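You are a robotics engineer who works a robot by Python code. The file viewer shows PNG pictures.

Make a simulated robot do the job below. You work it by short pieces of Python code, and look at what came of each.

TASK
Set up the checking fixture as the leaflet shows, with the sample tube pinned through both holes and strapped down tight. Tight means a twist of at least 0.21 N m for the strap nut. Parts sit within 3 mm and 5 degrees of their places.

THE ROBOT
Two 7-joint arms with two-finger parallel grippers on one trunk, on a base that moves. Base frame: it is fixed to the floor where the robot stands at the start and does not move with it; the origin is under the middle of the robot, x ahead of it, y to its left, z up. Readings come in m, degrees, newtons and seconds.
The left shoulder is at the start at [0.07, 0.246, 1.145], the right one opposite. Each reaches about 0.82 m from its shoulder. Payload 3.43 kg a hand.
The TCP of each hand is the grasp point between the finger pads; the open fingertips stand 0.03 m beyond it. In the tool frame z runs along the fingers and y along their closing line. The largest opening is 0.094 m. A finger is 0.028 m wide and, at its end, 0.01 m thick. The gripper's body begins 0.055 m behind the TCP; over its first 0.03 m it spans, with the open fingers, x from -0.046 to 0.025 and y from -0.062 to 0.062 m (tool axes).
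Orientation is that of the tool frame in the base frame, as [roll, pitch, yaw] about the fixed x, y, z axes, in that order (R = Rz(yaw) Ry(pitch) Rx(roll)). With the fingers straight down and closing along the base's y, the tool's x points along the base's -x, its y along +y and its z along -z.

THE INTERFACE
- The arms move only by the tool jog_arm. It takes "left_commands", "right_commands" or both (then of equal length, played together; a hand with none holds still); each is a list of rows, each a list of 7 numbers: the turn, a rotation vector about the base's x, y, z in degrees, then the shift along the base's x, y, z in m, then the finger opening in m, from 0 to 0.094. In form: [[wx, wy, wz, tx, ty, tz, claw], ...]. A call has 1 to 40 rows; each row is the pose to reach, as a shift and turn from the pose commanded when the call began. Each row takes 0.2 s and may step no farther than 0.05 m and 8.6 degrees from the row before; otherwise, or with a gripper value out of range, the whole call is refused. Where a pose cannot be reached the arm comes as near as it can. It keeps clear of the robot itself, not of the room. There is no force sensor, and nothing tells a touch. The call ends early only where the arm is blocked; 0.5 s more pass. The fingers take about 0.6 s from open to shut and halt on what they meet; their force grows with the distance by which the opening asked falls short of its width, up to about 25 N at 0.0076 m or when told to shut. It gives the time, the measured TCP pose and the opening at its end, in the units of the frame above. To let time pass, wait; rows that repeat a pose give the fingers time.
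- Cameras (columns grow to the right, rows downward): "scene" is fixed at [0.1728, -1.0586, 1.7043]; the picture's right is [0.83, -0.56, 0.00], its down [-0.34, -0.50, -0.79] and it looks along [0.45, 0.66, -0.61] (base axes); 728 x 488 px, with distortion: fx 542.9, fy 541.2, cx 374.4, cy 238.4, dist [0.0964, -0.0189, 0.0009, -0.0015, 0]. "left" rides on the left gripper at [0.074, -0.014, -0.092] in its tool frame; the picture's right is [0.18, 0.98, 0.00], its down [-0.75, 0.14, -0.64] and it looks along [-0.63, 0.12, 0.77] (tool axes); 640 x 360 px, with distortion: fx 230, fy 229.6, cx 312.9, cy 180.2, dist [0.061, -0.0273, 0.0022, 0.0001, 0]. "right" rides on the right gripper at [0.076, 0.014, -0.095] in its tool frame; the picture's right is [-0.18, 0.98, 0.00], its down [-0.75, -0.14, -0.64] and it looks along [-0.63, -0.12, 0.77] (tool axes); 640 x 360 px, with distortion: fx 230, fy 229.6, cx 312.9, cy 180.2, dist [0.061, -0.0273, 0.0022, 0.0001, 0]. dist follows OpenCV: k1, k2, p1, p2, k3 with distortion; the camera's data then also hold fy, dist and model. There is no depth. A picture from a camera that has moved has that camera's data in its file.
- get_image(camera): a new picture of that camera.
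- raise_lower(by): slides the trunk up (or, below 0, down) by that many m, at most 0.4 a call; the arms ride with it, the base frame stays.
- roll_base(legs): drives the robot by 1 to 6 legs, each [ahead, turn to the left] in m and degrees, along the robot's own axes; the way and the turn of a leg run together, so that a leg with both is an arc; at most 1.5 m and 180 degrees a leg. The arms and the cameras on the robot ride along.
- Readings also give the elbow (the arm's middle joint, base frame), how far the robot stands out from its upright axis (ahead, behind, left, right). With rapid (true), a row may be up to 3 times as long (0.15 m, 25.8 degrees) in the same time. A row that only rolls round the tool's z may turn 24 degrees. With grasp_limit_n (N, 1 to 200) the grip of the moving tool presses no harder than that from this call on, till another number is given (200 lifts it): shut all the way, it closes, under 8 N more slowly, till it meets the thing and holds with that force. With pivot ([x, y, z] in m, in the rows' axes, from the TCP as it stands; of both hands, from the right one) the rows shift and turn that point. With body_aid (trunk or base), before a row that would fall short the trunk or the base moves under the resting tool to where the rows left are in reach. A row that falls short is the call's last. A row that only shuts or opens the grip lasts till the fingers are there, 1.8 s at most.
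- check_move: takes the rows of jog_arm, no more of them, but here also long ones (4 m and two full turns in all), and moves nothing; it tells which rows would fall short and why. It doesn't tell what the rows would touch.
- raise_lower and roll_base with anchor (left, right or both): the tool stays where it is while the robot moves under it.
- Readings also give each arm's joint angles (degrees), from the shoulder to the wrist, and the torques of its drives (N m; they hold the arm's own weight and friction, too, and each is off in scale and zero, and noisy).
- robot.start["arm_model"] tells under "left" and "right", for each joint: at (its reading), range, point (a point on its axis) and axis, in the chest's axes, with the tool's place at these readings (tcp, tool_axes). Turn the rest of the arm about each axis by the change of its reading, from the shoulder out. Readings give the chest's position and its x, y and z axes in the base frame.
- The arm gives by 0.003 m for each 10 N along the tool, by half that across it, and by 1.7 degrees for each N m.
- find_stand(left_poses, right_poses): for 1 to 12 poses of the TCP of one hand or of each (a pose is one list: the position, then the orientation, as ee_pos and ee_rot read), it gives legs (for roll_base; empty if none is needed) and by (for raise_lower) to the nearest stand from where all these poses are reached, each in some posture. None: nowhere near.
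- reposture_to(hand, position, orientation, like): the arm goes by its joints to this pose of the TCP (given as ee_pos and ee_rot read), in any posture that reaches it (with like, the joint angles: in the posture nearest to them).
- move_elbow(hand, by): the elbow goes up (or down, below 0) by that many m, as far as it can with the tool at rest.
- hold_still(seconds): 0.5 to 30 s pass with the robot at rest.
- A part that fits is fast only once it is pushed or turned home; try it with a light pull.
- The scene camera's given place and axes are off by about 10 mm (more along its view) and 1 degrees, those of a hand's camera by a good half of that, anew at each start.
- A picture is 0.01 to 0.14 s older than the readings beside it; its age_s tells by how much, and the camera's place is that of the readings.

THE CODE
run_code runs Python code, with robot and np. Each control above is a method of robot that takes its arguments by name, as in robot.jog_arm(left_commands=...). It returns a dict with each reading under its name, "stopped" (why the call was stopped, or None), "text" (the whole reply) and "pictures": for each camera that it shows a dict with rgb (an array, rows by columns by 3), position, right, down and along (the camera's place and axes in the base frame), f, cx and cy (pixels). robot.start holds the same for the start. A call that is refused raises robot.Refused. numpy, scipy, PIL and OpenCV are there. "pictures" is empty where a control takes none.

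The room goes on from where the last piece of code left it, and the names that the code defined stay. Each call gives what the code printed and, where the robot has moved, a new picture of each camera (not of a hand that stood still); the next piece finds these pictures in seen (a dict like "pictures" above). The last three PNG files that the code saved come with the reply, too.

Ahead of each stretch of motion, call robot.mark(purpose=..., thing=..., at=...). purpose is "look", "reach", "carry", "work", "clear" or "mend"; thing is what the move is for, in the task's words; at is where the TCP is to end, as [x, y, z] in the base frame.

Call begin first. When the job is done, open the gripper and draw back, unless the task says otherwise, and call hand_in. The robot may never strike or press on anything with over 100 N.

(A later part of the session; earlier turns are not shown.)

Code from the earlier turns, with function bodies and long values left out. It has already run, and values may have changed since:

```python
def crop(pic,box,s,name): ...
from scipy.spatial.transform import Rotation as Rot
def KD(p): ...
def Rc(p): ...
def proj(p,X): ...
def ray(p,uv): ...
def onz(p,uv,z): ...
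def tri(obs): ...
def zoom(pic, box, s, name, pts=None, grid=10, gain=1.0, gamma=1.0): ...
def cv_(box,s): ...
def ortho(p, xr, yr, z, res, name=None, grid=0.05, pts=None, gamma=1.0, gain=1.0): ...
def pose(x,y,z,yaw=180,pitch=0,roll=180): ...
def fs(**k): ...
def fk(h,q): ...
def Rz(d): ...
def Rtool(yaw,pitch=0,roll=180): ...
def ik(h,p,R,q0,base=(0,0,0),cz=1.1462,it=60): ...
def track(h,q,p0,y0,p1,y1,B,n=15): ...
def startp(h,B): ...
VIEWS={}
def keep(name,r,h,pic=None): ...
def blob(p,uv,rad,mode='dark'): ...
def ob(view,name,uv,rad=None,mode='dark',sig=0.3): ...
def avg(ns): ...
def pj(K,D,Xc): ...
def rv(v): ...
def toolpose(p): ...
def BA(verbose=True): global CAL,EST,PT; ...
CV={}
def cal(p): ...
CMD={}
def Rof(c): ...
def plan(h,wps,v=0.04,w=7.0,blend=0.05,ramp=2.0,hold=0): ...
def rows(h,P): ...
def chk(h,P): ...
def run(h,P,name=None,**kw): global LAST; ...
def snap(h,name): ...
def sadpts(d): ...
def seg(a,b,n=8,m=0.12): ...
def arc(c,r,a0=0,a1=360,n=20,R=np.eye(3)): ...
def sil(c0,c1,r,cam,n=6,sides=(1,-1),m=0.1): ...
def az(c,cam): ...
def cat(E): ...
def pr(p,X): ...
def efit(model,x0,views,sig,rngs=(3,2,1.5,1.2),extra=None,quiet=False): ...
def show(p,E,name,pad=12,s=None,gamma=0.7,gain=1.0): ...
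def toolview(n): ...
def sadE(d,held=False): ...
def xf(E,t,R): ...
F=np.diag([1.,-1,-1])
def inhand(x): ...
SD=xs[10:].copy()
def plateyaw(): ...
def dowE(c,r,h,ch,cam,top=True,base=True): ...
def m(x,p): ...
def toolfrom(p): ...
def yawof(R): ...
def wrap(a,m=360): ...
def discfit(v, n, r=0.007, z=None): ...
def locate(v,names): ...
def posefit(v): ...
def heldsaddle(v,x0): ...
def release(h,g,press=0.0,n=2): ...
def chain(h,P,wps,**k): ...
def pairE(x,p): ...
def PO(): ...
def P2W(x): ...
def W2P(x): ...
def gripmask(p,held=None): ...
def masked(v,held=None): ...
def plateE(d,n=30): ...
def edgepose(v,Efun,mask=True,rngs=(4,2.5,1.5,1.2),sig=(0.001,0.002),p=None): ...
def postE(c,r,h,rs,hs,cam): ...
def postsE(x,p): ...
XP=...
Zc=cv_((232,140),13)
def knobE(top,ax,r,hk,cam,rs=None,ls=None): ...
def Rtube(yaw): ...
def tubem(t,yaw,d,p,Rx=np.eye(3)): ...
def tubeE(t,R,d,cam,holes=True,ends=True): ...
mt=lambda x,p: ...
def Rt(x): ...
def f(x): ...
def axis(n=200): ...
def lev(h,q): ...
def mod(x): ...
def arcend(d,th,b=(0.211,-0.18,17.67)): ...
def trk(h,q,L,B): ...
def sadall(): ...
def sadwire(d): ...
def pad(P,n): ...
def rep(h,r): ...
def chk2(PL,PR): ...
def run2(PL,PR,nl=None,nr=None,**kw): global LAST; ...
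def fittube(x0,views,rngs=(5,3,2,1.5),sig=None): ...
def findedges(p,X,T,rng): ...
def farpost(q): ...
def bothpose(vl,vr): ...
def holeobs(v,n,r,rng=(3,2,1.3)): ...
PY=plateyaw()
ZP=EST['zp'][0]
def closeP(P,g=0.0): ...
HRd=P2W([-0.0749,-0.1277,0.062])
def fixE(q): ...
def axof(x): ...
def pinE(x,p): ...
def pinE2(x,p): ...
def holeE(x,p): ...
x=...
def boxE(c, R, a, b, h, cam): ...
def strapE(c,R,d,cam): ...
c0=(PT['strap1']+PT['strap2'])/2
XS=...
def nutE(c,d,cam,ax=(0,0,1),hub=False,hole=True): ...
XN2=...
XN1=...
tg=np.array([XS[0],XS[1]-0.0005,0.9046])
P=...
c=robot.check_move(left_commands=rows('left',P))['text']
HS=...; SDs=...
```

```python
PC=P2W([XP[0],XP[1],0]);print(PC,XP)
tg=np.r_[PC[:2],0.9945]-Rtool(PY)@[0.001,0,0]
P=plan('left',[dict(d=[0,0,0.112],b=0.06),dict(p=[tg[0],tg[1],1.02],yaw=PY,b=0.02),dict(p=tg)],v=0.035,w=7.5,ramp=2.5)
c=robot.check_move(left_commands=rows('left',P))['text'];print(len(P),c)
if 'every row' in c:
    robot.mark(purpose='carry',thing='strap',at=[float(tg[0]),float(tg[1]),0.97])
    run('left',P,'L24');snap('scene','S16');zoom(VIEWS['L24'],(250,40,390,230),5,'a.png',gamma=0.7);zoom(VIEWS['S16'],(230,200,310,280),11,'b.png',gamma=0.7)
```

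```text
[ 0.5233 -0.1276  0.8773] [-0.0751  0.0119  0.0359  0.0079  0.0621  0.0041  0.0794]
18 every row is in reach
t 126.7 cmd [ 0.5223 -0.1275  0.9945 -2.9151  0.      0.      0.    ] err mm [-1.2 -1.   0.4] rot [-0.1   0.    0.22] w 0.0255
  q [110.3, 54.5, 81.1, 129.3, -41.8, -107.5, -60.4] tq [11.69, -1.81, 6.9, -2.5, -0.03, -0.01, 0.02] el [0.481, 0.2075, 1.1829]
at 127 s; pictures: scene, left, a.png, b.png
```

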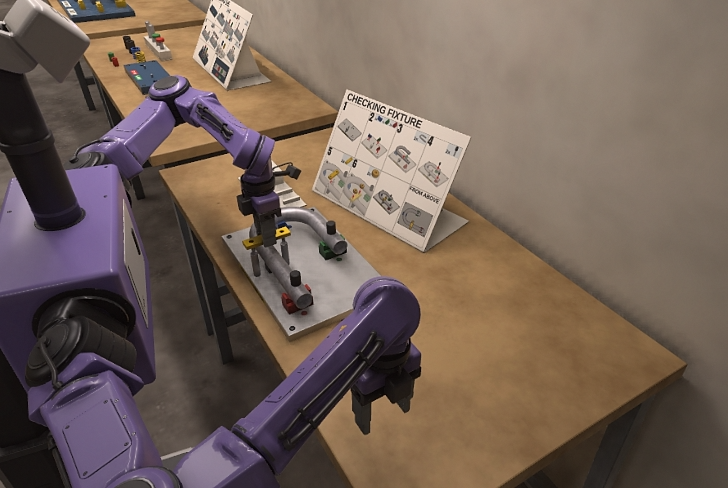

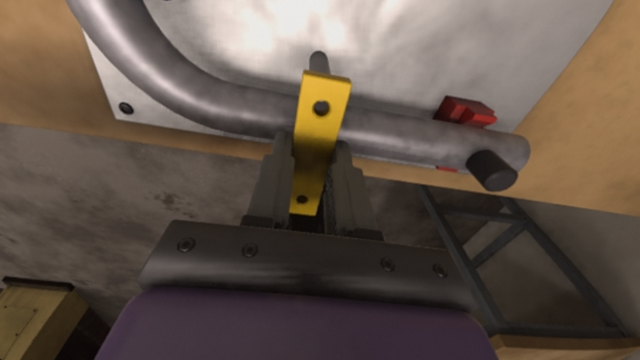

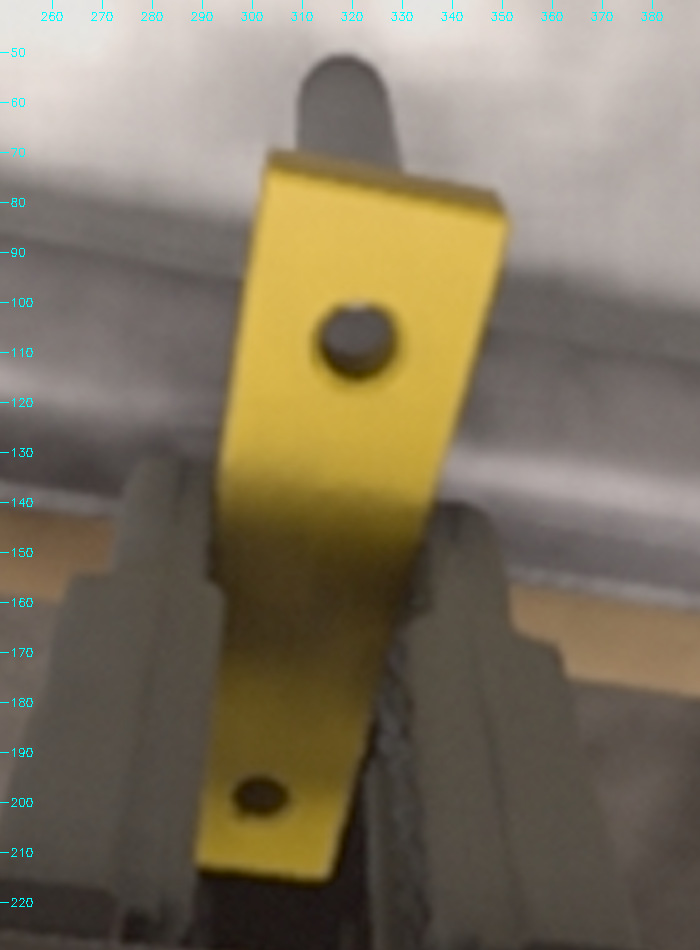

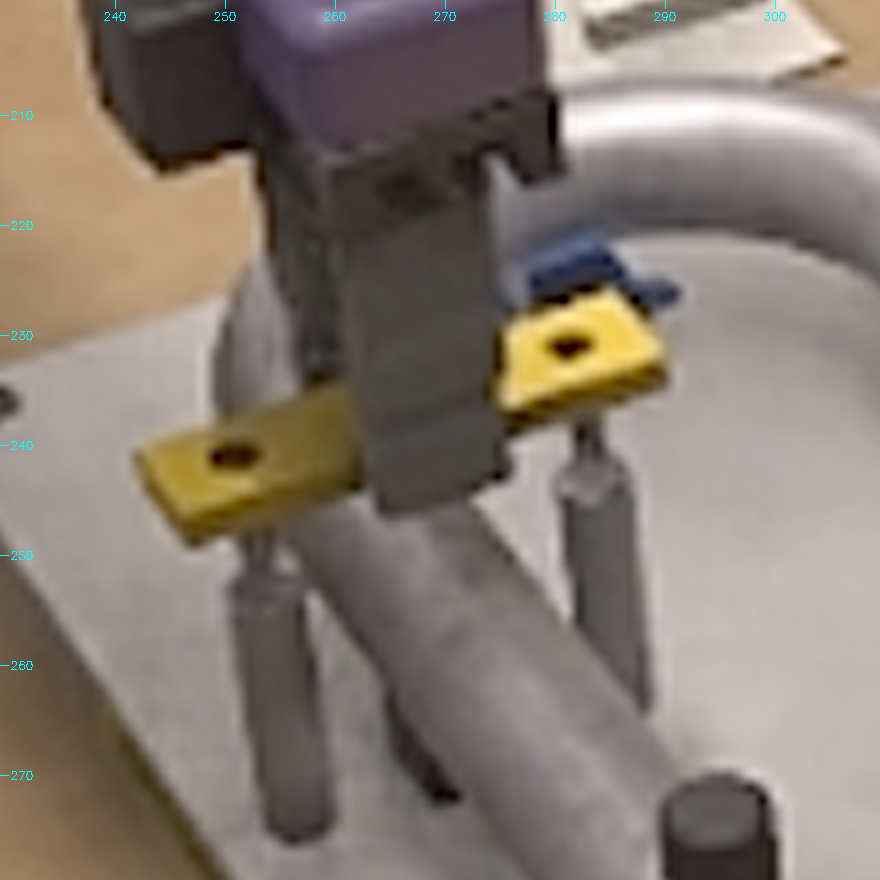

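```python
# refine the posts with the close views of the right hand
def mk_(v):
    p=dict(CV[v]);m=gripmask(p);m[:,228:345]=1;p['mask']=m;return p
XP2=efit(postsE,XP,[mk_('R15'),mk_('R16'),masked('L18'),masked('L19')],[0.001,0.001,0.001,0.001,0.002,0.001,0.002],rngs=(2,1.5,1.2))
def fix24(q):
    c=P2W([XP[0]+0.036,XP[1],0]);a=az(c,q['position'])
    C=[P2W(x) for x in ([-0.1282,0.1984,0],[-0.06,0.1984,0],[-0.1282,0.11,0],[-0.06,-0.1984,0],[0.03,-0.1984,0])]
    return [arc(c,0.0079,a-80,a+80,12)]+sil(c,c+[0,0,0.015],0.0079,q['position'],4)+[arc(PT['sNL'],0.0063),seg(C[0],C[1],10),seg(C[0],C[2],10),seg(C[3],C[4],14)]
t,R=edgepose('L24',fix24)
p=toolview('L24');p['mask']=gripmask(p)
xx=efit(lambda x,p:strapE(*inhand(x),np.r_[SDs[:2],x[6],SDs[3],x[7]],p['position']),[*HS,0.009,0.0048],[p,dict(toolview('L23'),mask=p['mask'])],[0.002,0.001,0.001,1,1,1,0.002,0.001],rngs=(2,1.5,1.2))
HS=xx[:6];SDs[2],SDs[4]=xx[6:]
ht,hR=inhand(HS);cs=t+R@ht;Rs=R@hR
print('tool',t,'strap',cs,yawof(Rs),Rs[:,2],'target',PC,PY)
for s in (1,-1):print(cs+Rs@[s*0.036,0,0]-P2W([XP2[0]+s*0.036,XP2[1],0]))
show(CV['L24'],fix24(CV['L24'])+strapE(cs,Rs,SDs,CV['L24']['position']),'a.png',s=2.5)
show(CV['S16'],strapE(cs,Rs,SDs,CV['S16']['position'])+postsE(XP2,CV['S16']),'b.png')
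```

```text
fit [-0.0751  0.0116  0.0361  0.0079  0.0618  0.0039  0.0802] 
  sd [0.     0.     0.     0.     0.0002 0.     0.0001] rms px 0.31 used 244 / 344
fit [-0.0003  0.0007 -0.     -0.0005 -0.0013  0.0006] 
  sd [0.0003 0.0001 0.0001 0.0007 0.0021 0.0009] rms px 0.17 used 74 / 74
fit [ 0.0008 -0.0001  0.0211 -0.8211  0.3803  0.0133  0.0091  0.0046] 
  sd [0.0002 0.0001 0.0003 0.7226 0.2198 0.0873 0.0004 0.    ] rms px 0.34 used 123 / 164
tool [ 0.5211 -0.1276  0.9944] strap [ 0.5219 -0.1276  0.9734] -2.673156349659655 [0.0061 0.0157 0.9999] target [ 0.5233 -0.1276  0.8773] -2.9151104737844236
[-0.0012  0.0004  0.0959]
[-0.0012  0.0001  0.0963]
at 127 s; pictures: a.png, b.png
```

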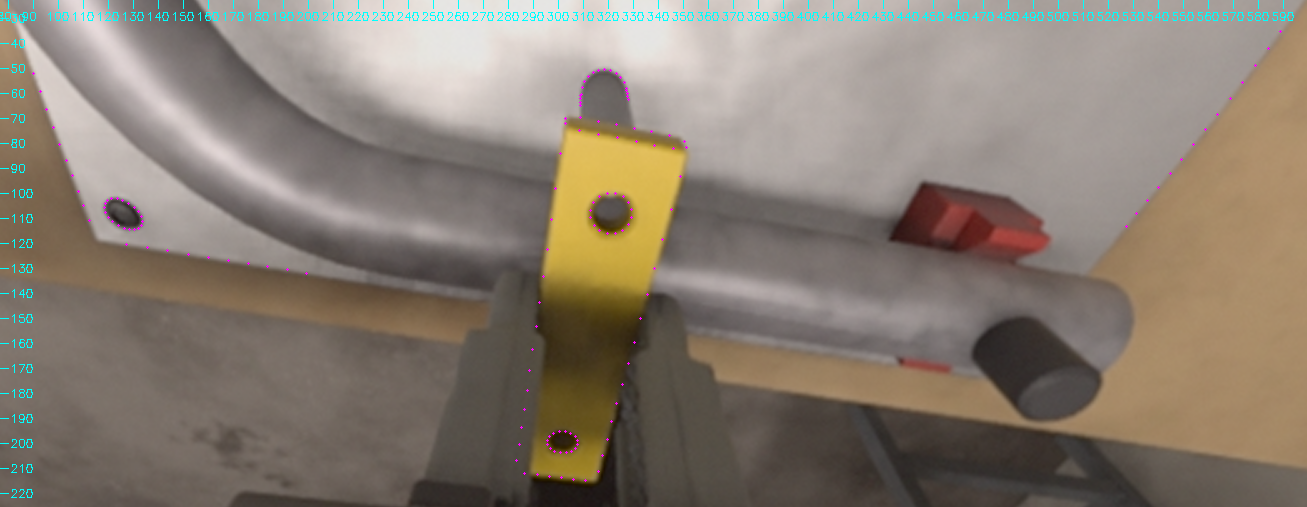

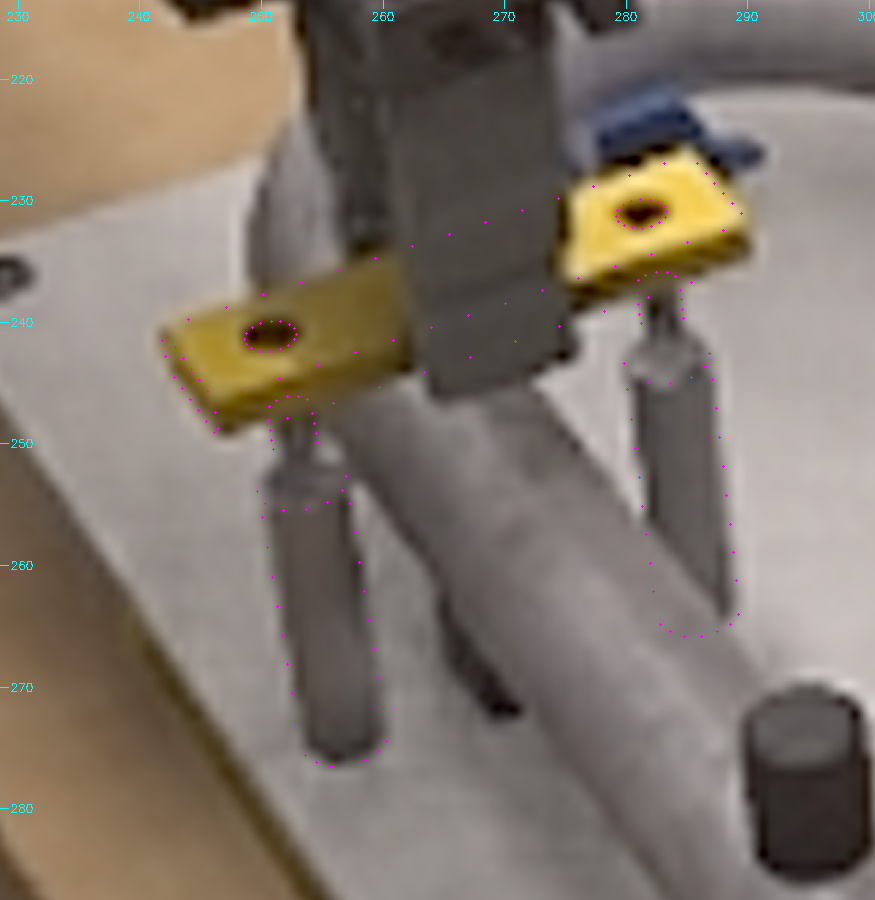

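```python
XP=XP2
P=plan('left',[dict(d=[0.0012,-0.0002,-0.003],dyaw=-0.15,b=0.0015),dict(d=[0,0,-0.022])],v=0.004,ramp=1.5)
run('left',P,'L25',grasp_limit_n=12);snap('scene','S17')
t,R=edgepose('L25',lambda q:fix24(q)[3:]+fix24(q)[:1])
p=toolview('L25');p['mask']=gripmask(p)
h2=efit(lambda x,p:strapE(*inhand(x),SDs,p['position'])[:-2],HS,[p],[0.002,0.001,0.002,1,2,1]);a,b=inhand(h2)
print('tool',t,'strap top',t+R@a,(R@b)[:,2],'height over plate',(t+R@a)[2]-ZP)
zoom(VIEWS['L25'],(250,40,390,230),5,'a.png',gamma=0.7);zoom(VIEWS['S17'],(230,200,310,280),11,'b.png',gamma=0.7)
```

```text
t 128.6 cmd [ 0.5235 -0.1277  0.9695 -3.0651  0.      0.      0.    ] err mm [-0.6  1.   1.5] rot [-0.01 -0.2   0.37] w 0.0258
  q [105.4, 54.9, 81.5, 129.9, -47.1, -106.0, -60.7] tq [10.62, -1.04, 5.34, -0.69, 0.27, 0.18, -0.02] el [0.4837, 0.2074, 1.1715]
fit [-0.0002 -0.0007  0.0003  0.0007  0.0001  0.0001] 
  sd [0.0002 0.0002 0.0001 0.0007 0.0017 0.0008] rms px 0.17 used 66 / 66
fit [ 0.0009 -0.0001  0.0207 -1.1395  0.2688  0.2057] 
  sd [0.0002 0.0001 0.0004 0.8419 0.3166 0.1563] rms px 0.16 used 31 / 50
tool [ 0.5225 -0.1276  0.9715] strap top [ 0.5235 -0.1275  0.9508] [0.003  0.0187 0.9998] height over plate 0.07348335336010026
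at 129 s; pictures: scene, left, a.png, b.png
```

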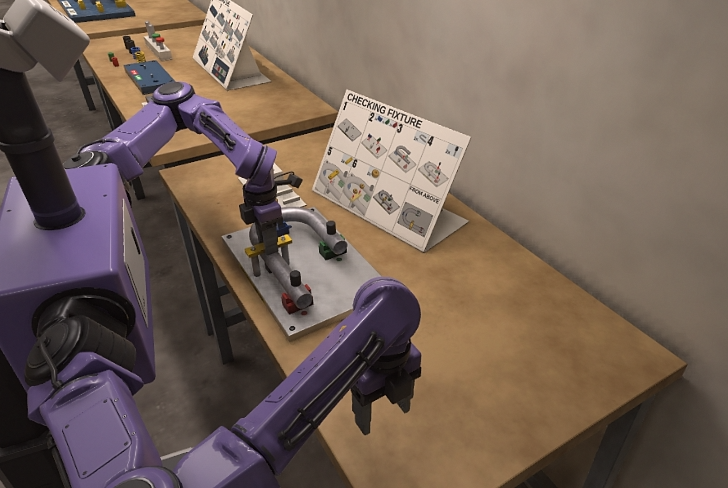

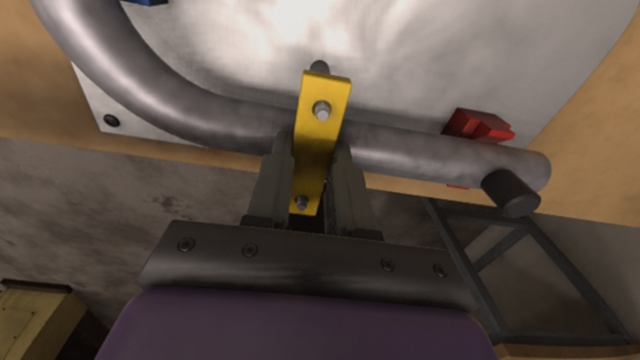

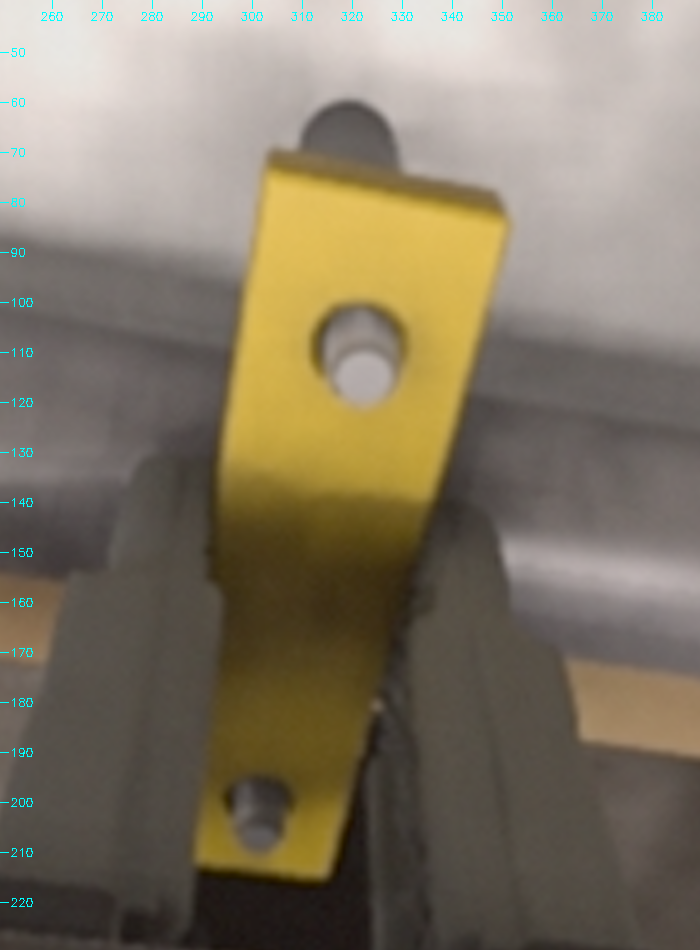

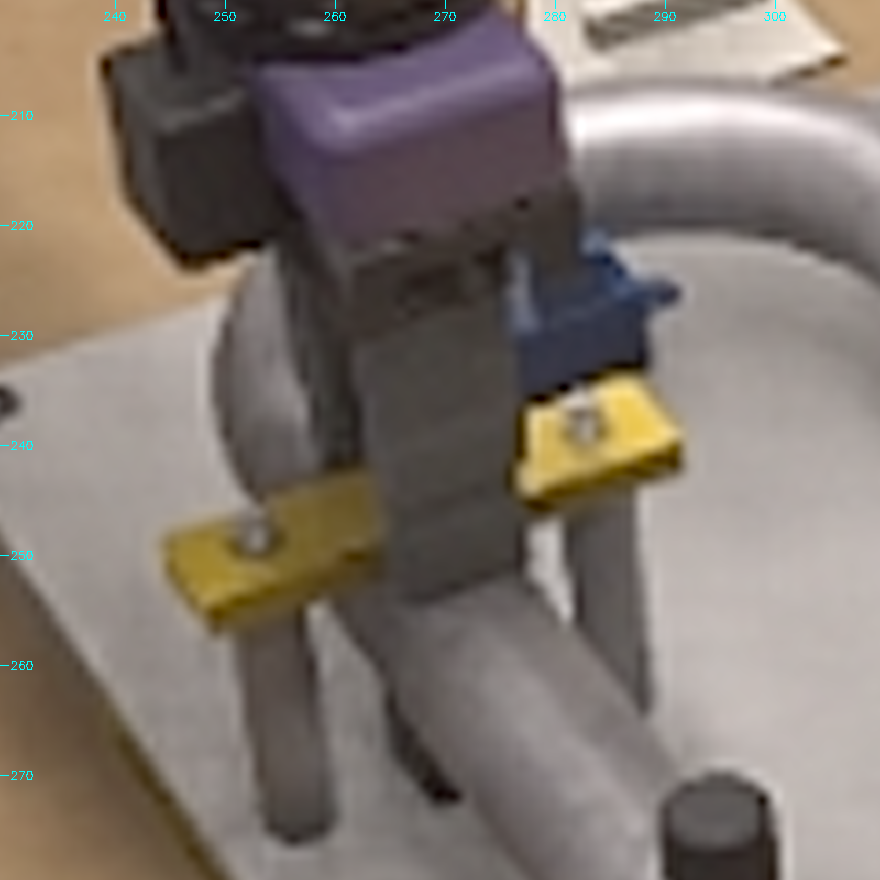

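```python
P=release('left',0.042,n=2)
tg=np.array([XN1[0],XN1[1],0.925])
P=chain('left',P,[dict(d=[0,0,0.045],b=0.02),dict(p=[tg[0],tg[1],1.0],yaw=170,g=0.046,b=0.03),dict(p=tg,yaw=177.2)],v=0.035,w=8.4,ramp=1.5)
c=robot.check_move(left_commands=rows('left',P))['text'];print(len(P),c)
if 'every row' in c:
    robot.mark(purpose='reach',thing='strap nut',at=[float(tg[0]),float(tg[1]),0.897])
    run('left',P,'L26',grasp_limit_n=200);snap('scene','S18')
    ND=[0.0147,0.012,0.0044]
    x=efit(lambda x,p:nutE(x[:3],x[3:],p['position']),[*XN1[:3],*ND],[CV['L26']],[0.002,0.002,0.0005,0.001,0.001,0.001]);print(CV['L26']['T'])
    show(CV['L26'],nutE(x[:3],x[3:],CV['L26']['position']),'a.png');xn=x
    show(CV['S18'],strapE(P2W([XP[0],XP[1],0.0715]),Rz(PY),SDs,CV['S18']['position']),'b.png')
```

```text
27 every row is in reach
t 134.8 cmd [  0.6559   0.1415   0.925  177.2      0.       0.       0.046 ] err mm [-0.7  0.2 -0.5] rot [ 0.3  -0.11  0.3 ] w 0.045
  q [124.8, 86.6, 52.8, 107.9, -56.0, -105.4, 65.8] tq [9.47, -6.59, 7.76, -0.4, -0.03, 0.09, -0.07] el [0.3639, 0.3045, 1.1322]
fit [0.656  0.1414 0.8778 0.0149 0.011  0.0046] 
  sd [0.0003 0.0001 0.0005 0.0001 0.0005 0.0002] rms px 0.47 used 54 / 56
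[0.6551 0.1412 0.9245]
at 135 s; pictures: scene, left, a.png, b.png
```

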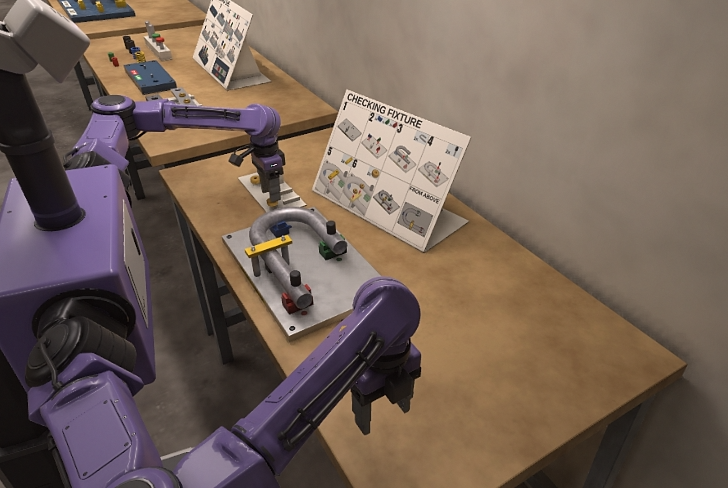

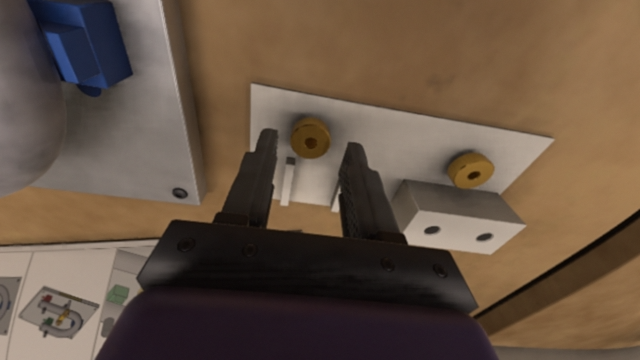

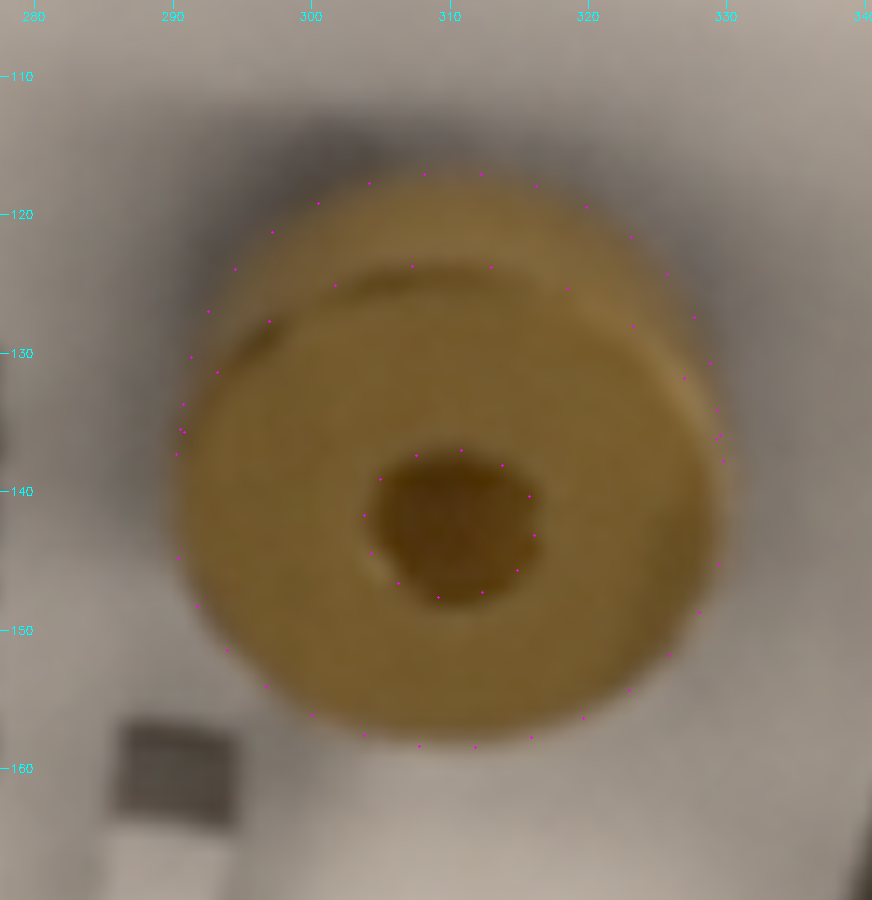

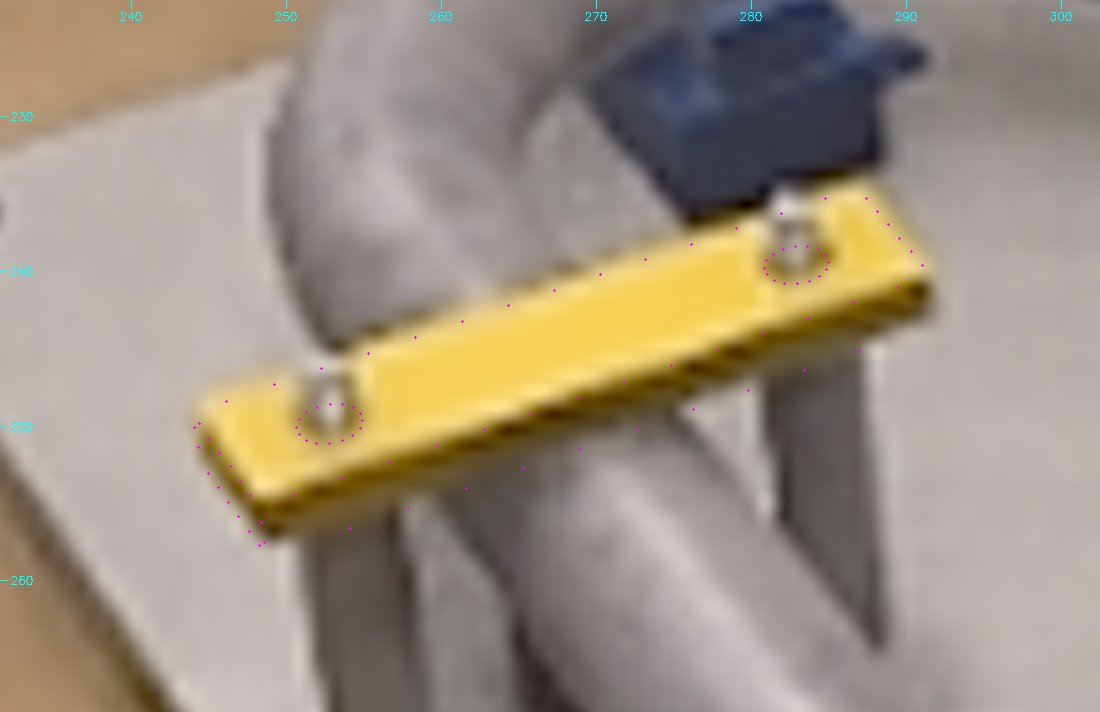

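```python
t=CV['L26']['T'];d=np.r_[xn[:2],0.897]-t
P=plan('left',[dict(d=[d[0],d[1],-0.008],b=0.004),dict(d=[0,0,d[2]+0.008])],v=0.015,ramp=1.5)
r=run('left',closeP(P),'L27')
ND=[0.0149,0.0115,0.0045]
def heldnut(v,x0=(0,0,0.019),zs=0.0008):
    p=toolview(v);p['mask']=None
    def m(x,p):
        c=np.array([x[0],x[1],-x[2]]);q=dict(p);cam=F@p['position']
        E=[arc(c-[0,0,0.0005],ND[0],135,225,12),arc(c-[0,0,ND[1]],ND[0],-50,45,12),arc(c-[0,0,0.0005],ND[0],-50,45,10),arc(c,ND[2],n=16)]
        return [(X*[1,1,-1],T*[1,1,-1]) for X,T in E]
    x=efit(m,x0,[p],[0.002,0.001,zs],rngs=(3,2,1.3));return x,p,m(x,p)
HN,p,E=heldnut('L27');show(p,E,'a.png',gamma=0.6)
SF=P2W([XP[0]+0.036,XP[1],0.0802]);SN=P2W([XP[0]-0.036,XP[1],0.0802]);print(SF,SN)
if 0.027<r['left_grip_width']<0.032:
    tg=np.r_[SF[:2],0.9990]-Rtool(222)@[HN[0],0,0]
    P=plan('left',[dict(d=[0,0,0.12],b=0.06),dict(p=[tg[0],tg[1],1.02],yaw=222,b=0.015),dict(p=tg)],v=0.035,ramp=2.5)
    c=robot.check_move(left_commands=rows('left',P))['text'];print(len(P),c)
    if 'every row' in c:
        robot.mark(purpose='carry',thing='strap nut',at=[float(tg[0]),float(tg[1]),0.992])
        run('left',P,'L28');snap('scene','S19');zoom(VIEWS['L28'],(240,60,380,200),7,'b.png',gamma=0.7);zoom(VIEWS['S19'],(240,200,320,280),11,'c.png',gamma=0.7)
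```

```text
t 136.5 cmd [  0.6567   0.1416   0.8975 177.2      0.       0.       0.    ] err mm [-0.  3. -0.] rot [ 0.29 -0.21  0.2 ] w 0.0288
  q [122.5, 86.1, 50.7, 107.2, -59.8, -99.6, 62.8] tq [9.25, -6.81, 7.47, -0.4, 0.03, 0.14, -0.06] el [0.3653, 0.3068, 1.1312]
fit [-0.0003  0.0002  0.0203] 
  sd [0.0003 0.0001 0.0005] rms px 0.34 used 47 / 50
[ 0.5591 -0.1296  0.9575] [ 0.4872 -0.126   0.9575]
14 every row is in reach
t 139.8 cmd [  0.5589  -0.1299   0.999  222.       0.       0.       0.    ] err mm [-1.8  0.9 -0.1] rot [ 0.28 -0.01  0.1 ] w 0.0288
  q [127.3, 48.8, 62.3, 122.0, -40.0, -95.5, 150.5] tq [11.84, -1.7, 6.47, -2.91, -0.05, 0.1, -0.06] el [0.4744, 0.1913, 1.2412]
at 140 s; pictures: scene, left, a.png, b.png, c.png
```

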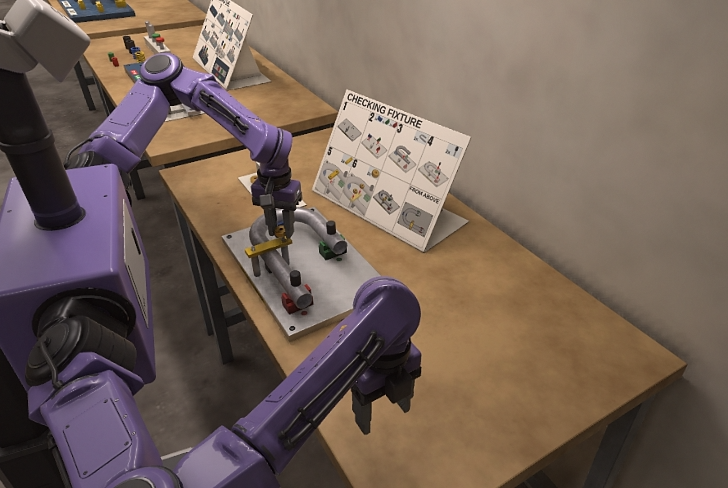

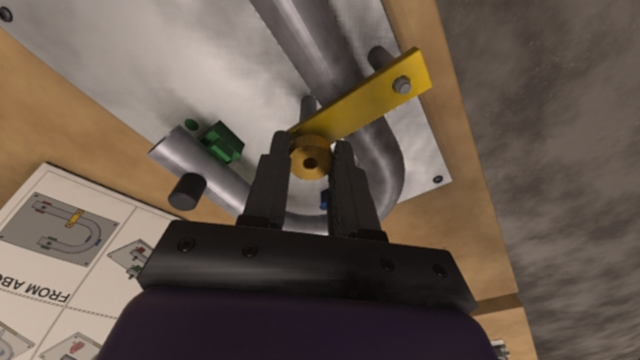

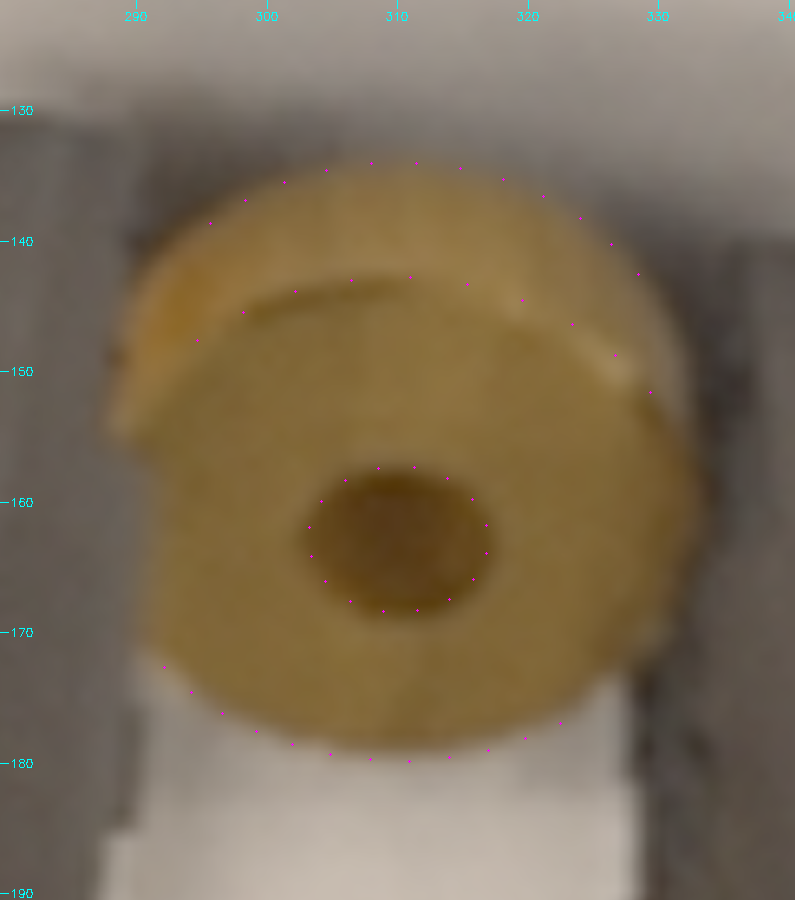

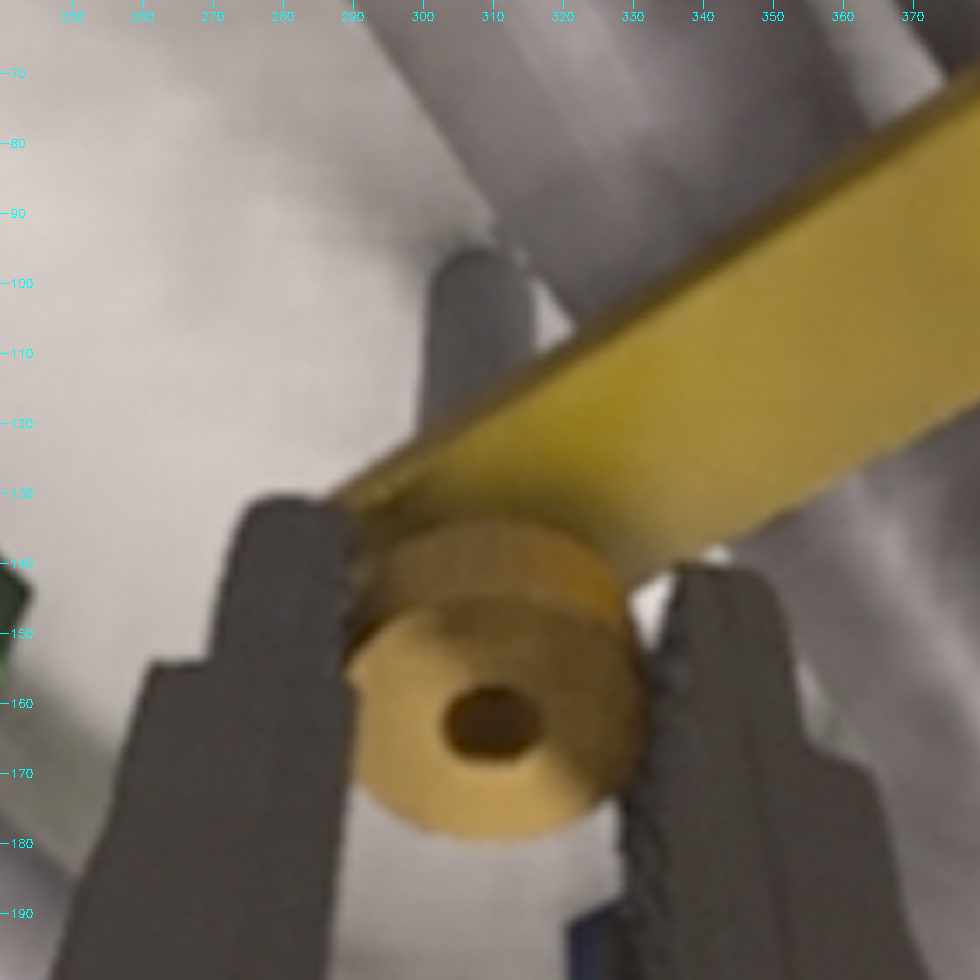

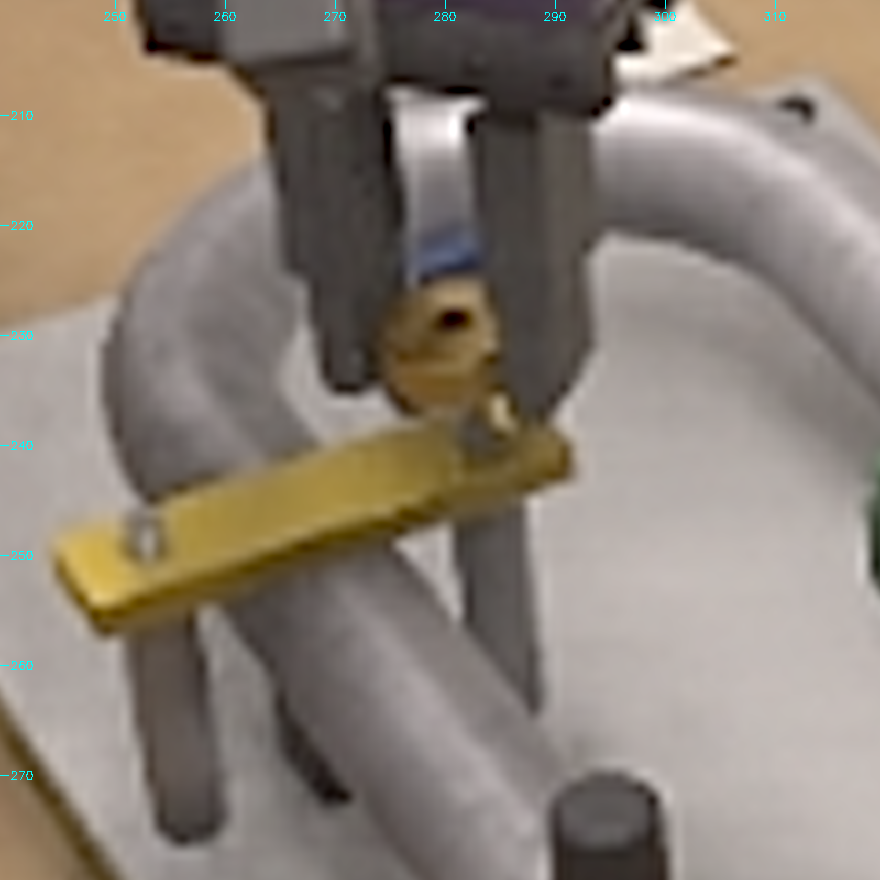

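```python
def postbase(s,q,h=0.015):
    c=P2W([XP[0]+s*0.036,XP[1],0]);a=az(c,q['position']);return [arc(c,0.0079,a-75,a+75,12)]+sil(c,c+[0,0,h],0.0079,q['position'],4)
def studtop(s,q):
    c=P2W([XP[0]+s*0.036,XP[1],0.0792]);a=az(c,q['position']);return [arc(c,0.0039,a+100,a+260,10)]
def fix28(q):
    return postbase(1,q)+postbase(-1,q,0.01)+studtop(-1,q)+[arc(PT['sNL'],0.0063),arc(PT['sFR'],0.0063),arc(PT['dG'],0.0068),seg(P2W([-0.1282,0.1984,0]),P2W([-0.1282,0.07,0]),12),seg(P2W([-0.1282,-0.02,0]),P2W([-0.1282,-0.04,0]),4),seg(P2W([0.1282,-0.19,0]),P2W([0.1282,-0.03,0]),12)]
t,R=edgepose('L28',fix28)
HN,p,E=heldnut('L28',[0,0,0.0195]);nt=t+R@HN;print('tool',t,R[:,2],'nut top',nt,'stud',SF,nt-SF)
pm=masked('L28');pm['mask'][128:,280:340]=1
xs=efit(lambda x,p:strapE(x[:3],Rt(x),np.r_[SDs[:2],x[6],SDs[3:]],p['position'])[:-2],[*P2W([XP[0],XP[1],0.073]),PY,0,0,0.009],[pm,CV['S18']],[0.001,0.001,0.002,1,1,2,0.002]);print(W2P(xs[:3]))
show(CV['L28'],fix28(CV['L28'])+strapE(xs[:3],Rt(xs),SDs,pm['position']),'a.png',s=3)
show(CV['S19'],nutE(nt,ND,CV['S19']['position'])+postsE(XP,CV['S19']),'b.png')
```

```text
fit [-0.0004 -0.0009 -0.0005  0.002  -0.003  -0.0006] 
  sd [0.0001 0.0001 0.0001 0.0008 0.0012 0.0005] rms px 0.29 used 127 / 138
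fit [-0.0003  0.0001  0.02  ] 
  sd [0.0003 0.0001 0.0004] rms px 0.27 used 42 / 50
tool [ 0.5567 -0.1296  0.9989] [ 0.0029  0.0078 -1.    ] nut top [ 0.557  -0.1292  0.9789] stud [ 0.5591 -0.1296  0.9575] [-0.0022  0.0004  0.0214]
fit [ 0.5234 -0.1282  0.9502 -3.3014  0.0099 -0.0785  0.0085] 
  sd [0.0001 0.0001 0.0003 0.2578 0.5102 0.4356 0.0003] rms px 0.31 used 95 / 110
[-0.0749  0.0112  0.0729]
at 140 s; pictures: a.png, b.png
```

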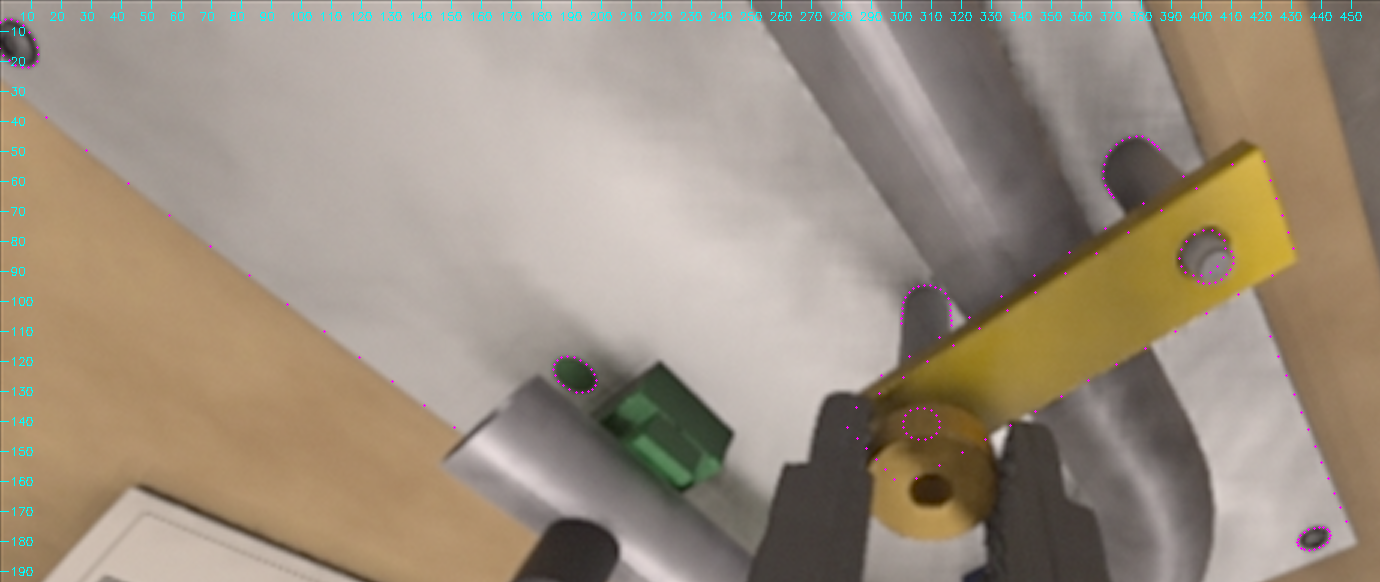

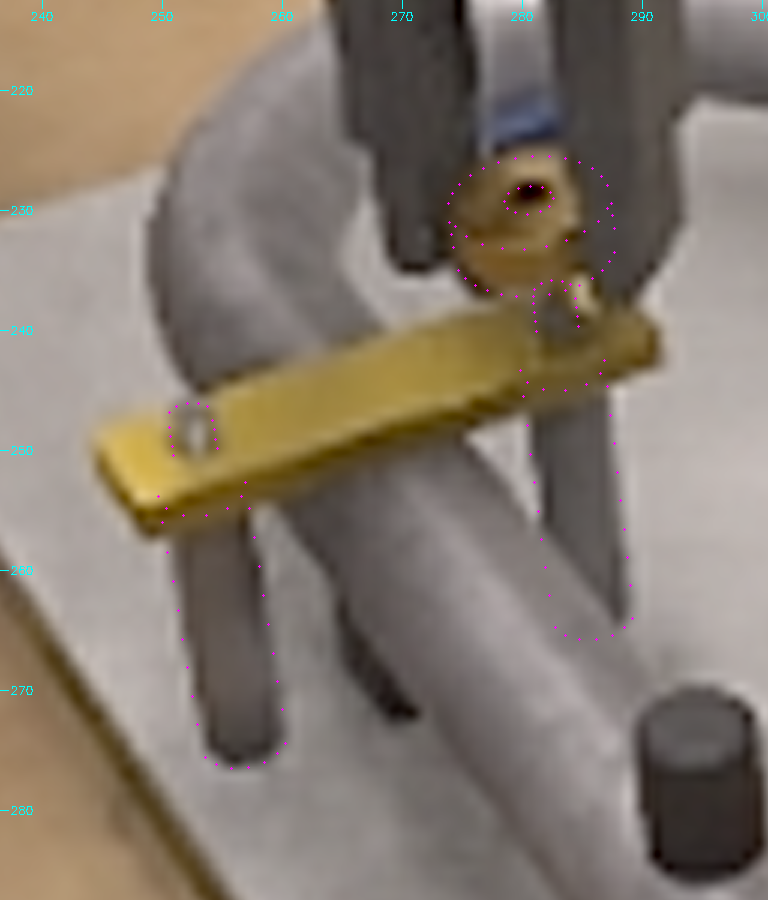

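```python
P=plan('left',[dict(d=[0.0022,-0.0003,-0.002],tilt=[-0.3,0.1],b=0.001),dict(d=[0,0,-0.0065])],v=0.003,ramp=1)
run('left',P,'L29')
def nutstate(v,fx,S,x0):
    t,R=edgepose(v,fx);h,p,E=heldnut(v,x0,zs=0.0015);nt=t+R@h
    print('tool',t,R[:,2],'nut top - stud top mm',((nt-S)*1000).round(1),'above strap',round((nt[2]-ZP-0.073)*1000,1));return h
h=nutstate('L29',fix28,SF,HN)
zoom(VIEWS['L29'],(240,60,380,200),7,'b.png',gamma=0.7)
```

```text
t 141.1 cmd [  0.5611  -0.1302   0.9905 222.      -0.3      0.1      0.    ] err mm [-1.4  1.   2.9] rot [ 0.18  0.33 -0.  ] w 0.0288
  q [126.3, 48.8, 61.8, 121.6, -41.1, -94.3, 149.5] tq [11.27, -2.27, 5.46, -3.01, -0.44, 0.36, -0.05] el [0.4721, 0.1892, 1.2359]
fit [-0.0005 -0.0007 -0.0013  0.0031 -0.0047  0.001 ] 
  sd [0.0001 0.0001 0.0001 0.0008 0.0011 0.0005] rms px 0.26 used 123 / 138
fit [-0.0007  0.      0.0202] 
  sd [0.0003 0.0001 0.0004] rms px 0.24 used 44 / 50
tool [ 0.559  -0.1296  0.9919] [-0.0011  0.0009 -1.    ] nut top - stud top mm [ 0.3  0.5 14.2] above strap 21.4
at 141 s; pictures: scene, left, b.png
```

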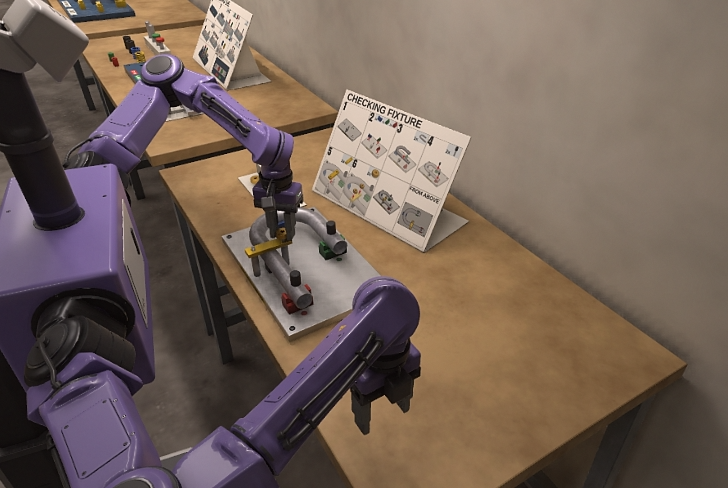

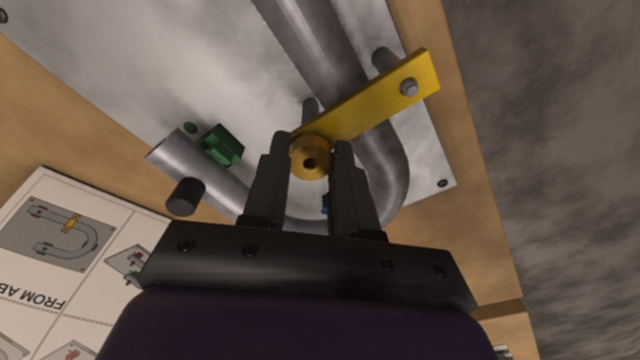

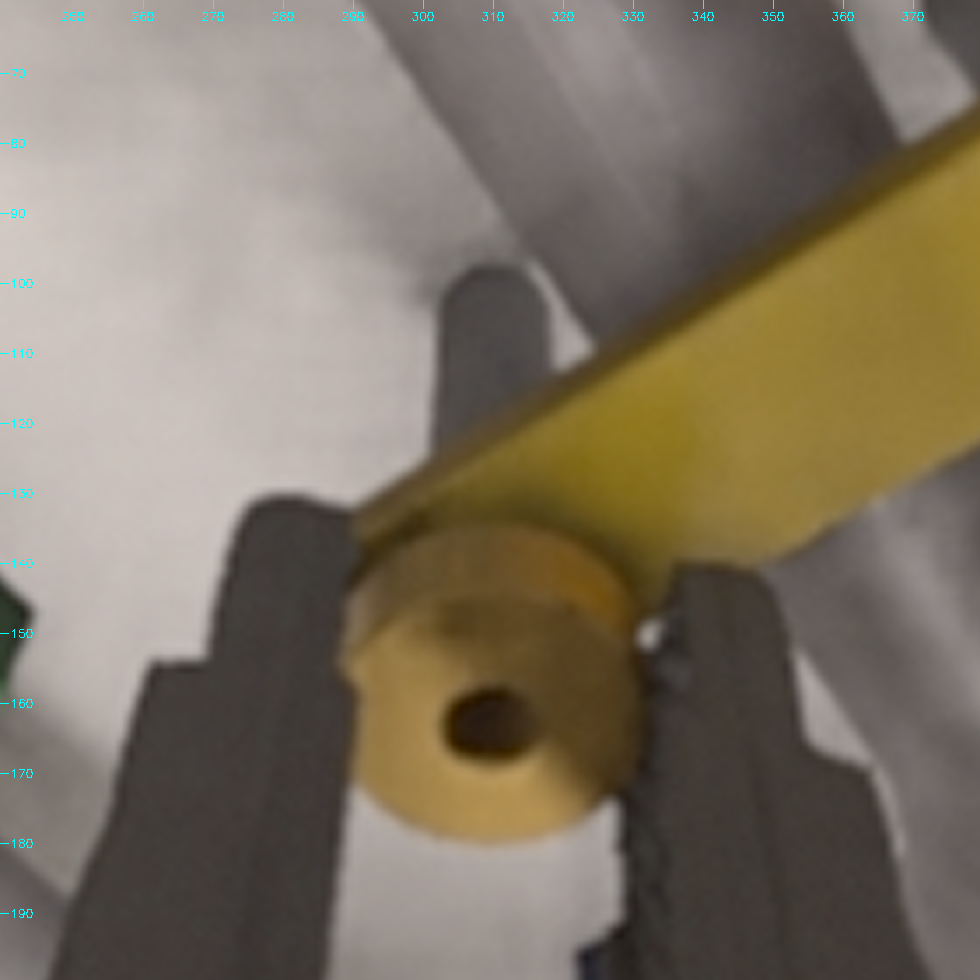

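```python
def twist(dy,dz=0,w=20,ramp=1.5,start=None,g=None):
    old=CMD['left'].copy()
    if start is not None: CMD['left']=start.copy()
    try:
        k=dict(dyaw=dy,d=[0,0,dz])
        P=plan('left',[k],w=w,ramp=ramp)
    finally: CMD['left']=old
    if g is not None:P[:,6]=g
    return P
P=twist(-315,-0.001,w=16)
c=robot.check_move(left_commands=rows('left',P))['text'];print(len(P),c)
if 'every row' in c:
    robot.mark(purpose='work',thing='strap nut',at=[0.559,-0.1296,0.988])
    try: run('left',P,'L30')
    except robot.Refused as e: print('refused',e)
```

```text
22 every row is in reach
t 145.9 cmd [  0.5611  -0.1302   0.9895 -93.      -0.3      0.1      0.    ] err mm [-1.6  0.8  1.8] rot [0.32 0.2  0.4 ] w 0.0288
  q [72.8, 48.9, 118.1, 121.7, -38.3, -139.1, -135.3] tq [11.1, -0.24, 5.78, -0.37, -0.2, -0.06, -0.07] el [0.4997, 0.1856, 1.0758]
at 146 s; pictures: scene, left
```

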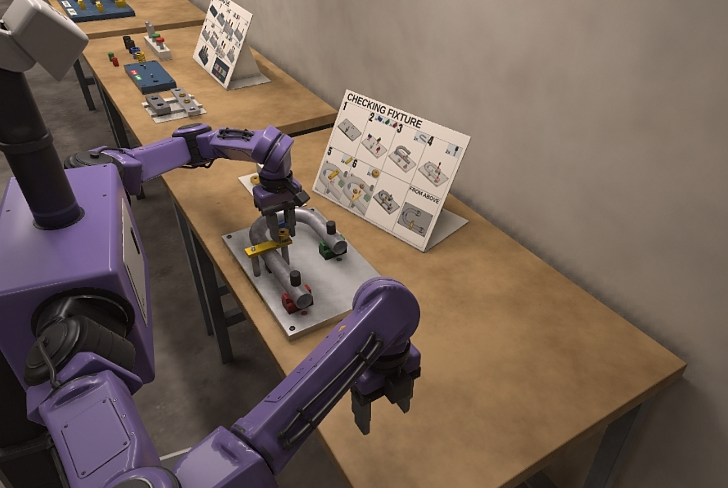

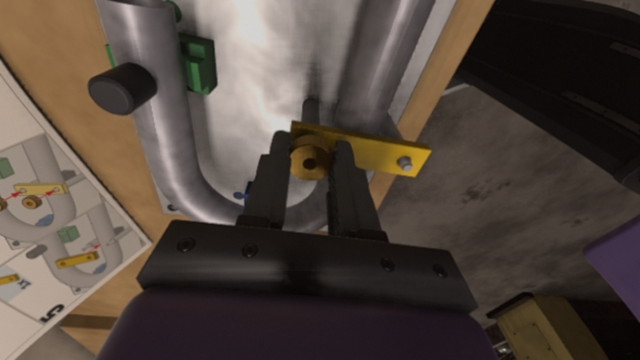

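```python
def fix30(q):
    gs=sadall()['green'];a,b,hb,c,ht=SD[:5]
    return postbase(1,q)+studtop(-1,q)+[seg(P2W([-0.1282,-0.09,0]),P2W([-0.1282,-0.01,0]),12),seg(P2W([0.1282,0.07,0]),P2W([0.1282,0.17,0]),10),arc(PT['dB'],0.0068,-80,80,10)]+xf([seg([-a,-b,0],[-a,b,0],8),seg([-a,-b,0],[-0.01,-b,0],6)],gs[0],Rz(gs[1]))
h=nutstate('L30',fix30,SF,HN)
show(CV['L30'],fix30(CV['L30']),'a.png',s=3.5)
zoom(VIEWS['L30'],(240,60,380,200),7,'b.png',gamma=0.7)
```

```text
fit [ 0.0008 -0.0004 -0.0005 -0.0002  0.0012  0.0087] 
  sd [0.0002 0.0002 0.0002 0.0017 0.0015 0.0012] rms px 0.28 used 65 / 76
fit [-0.001  -0.0002  0.0204] 
  sd [0.0004 0.0001 0.0005] rms px 0.42 used 46 / 50
tool [ 0.5596 -0.1299  0.9911] [-0.0059  0.0001 -1.    ] nut top - stud top mm [ 0.6  0.7 13.2] above strap 20.4
at 146 s; pictures: a.png, b.png
```

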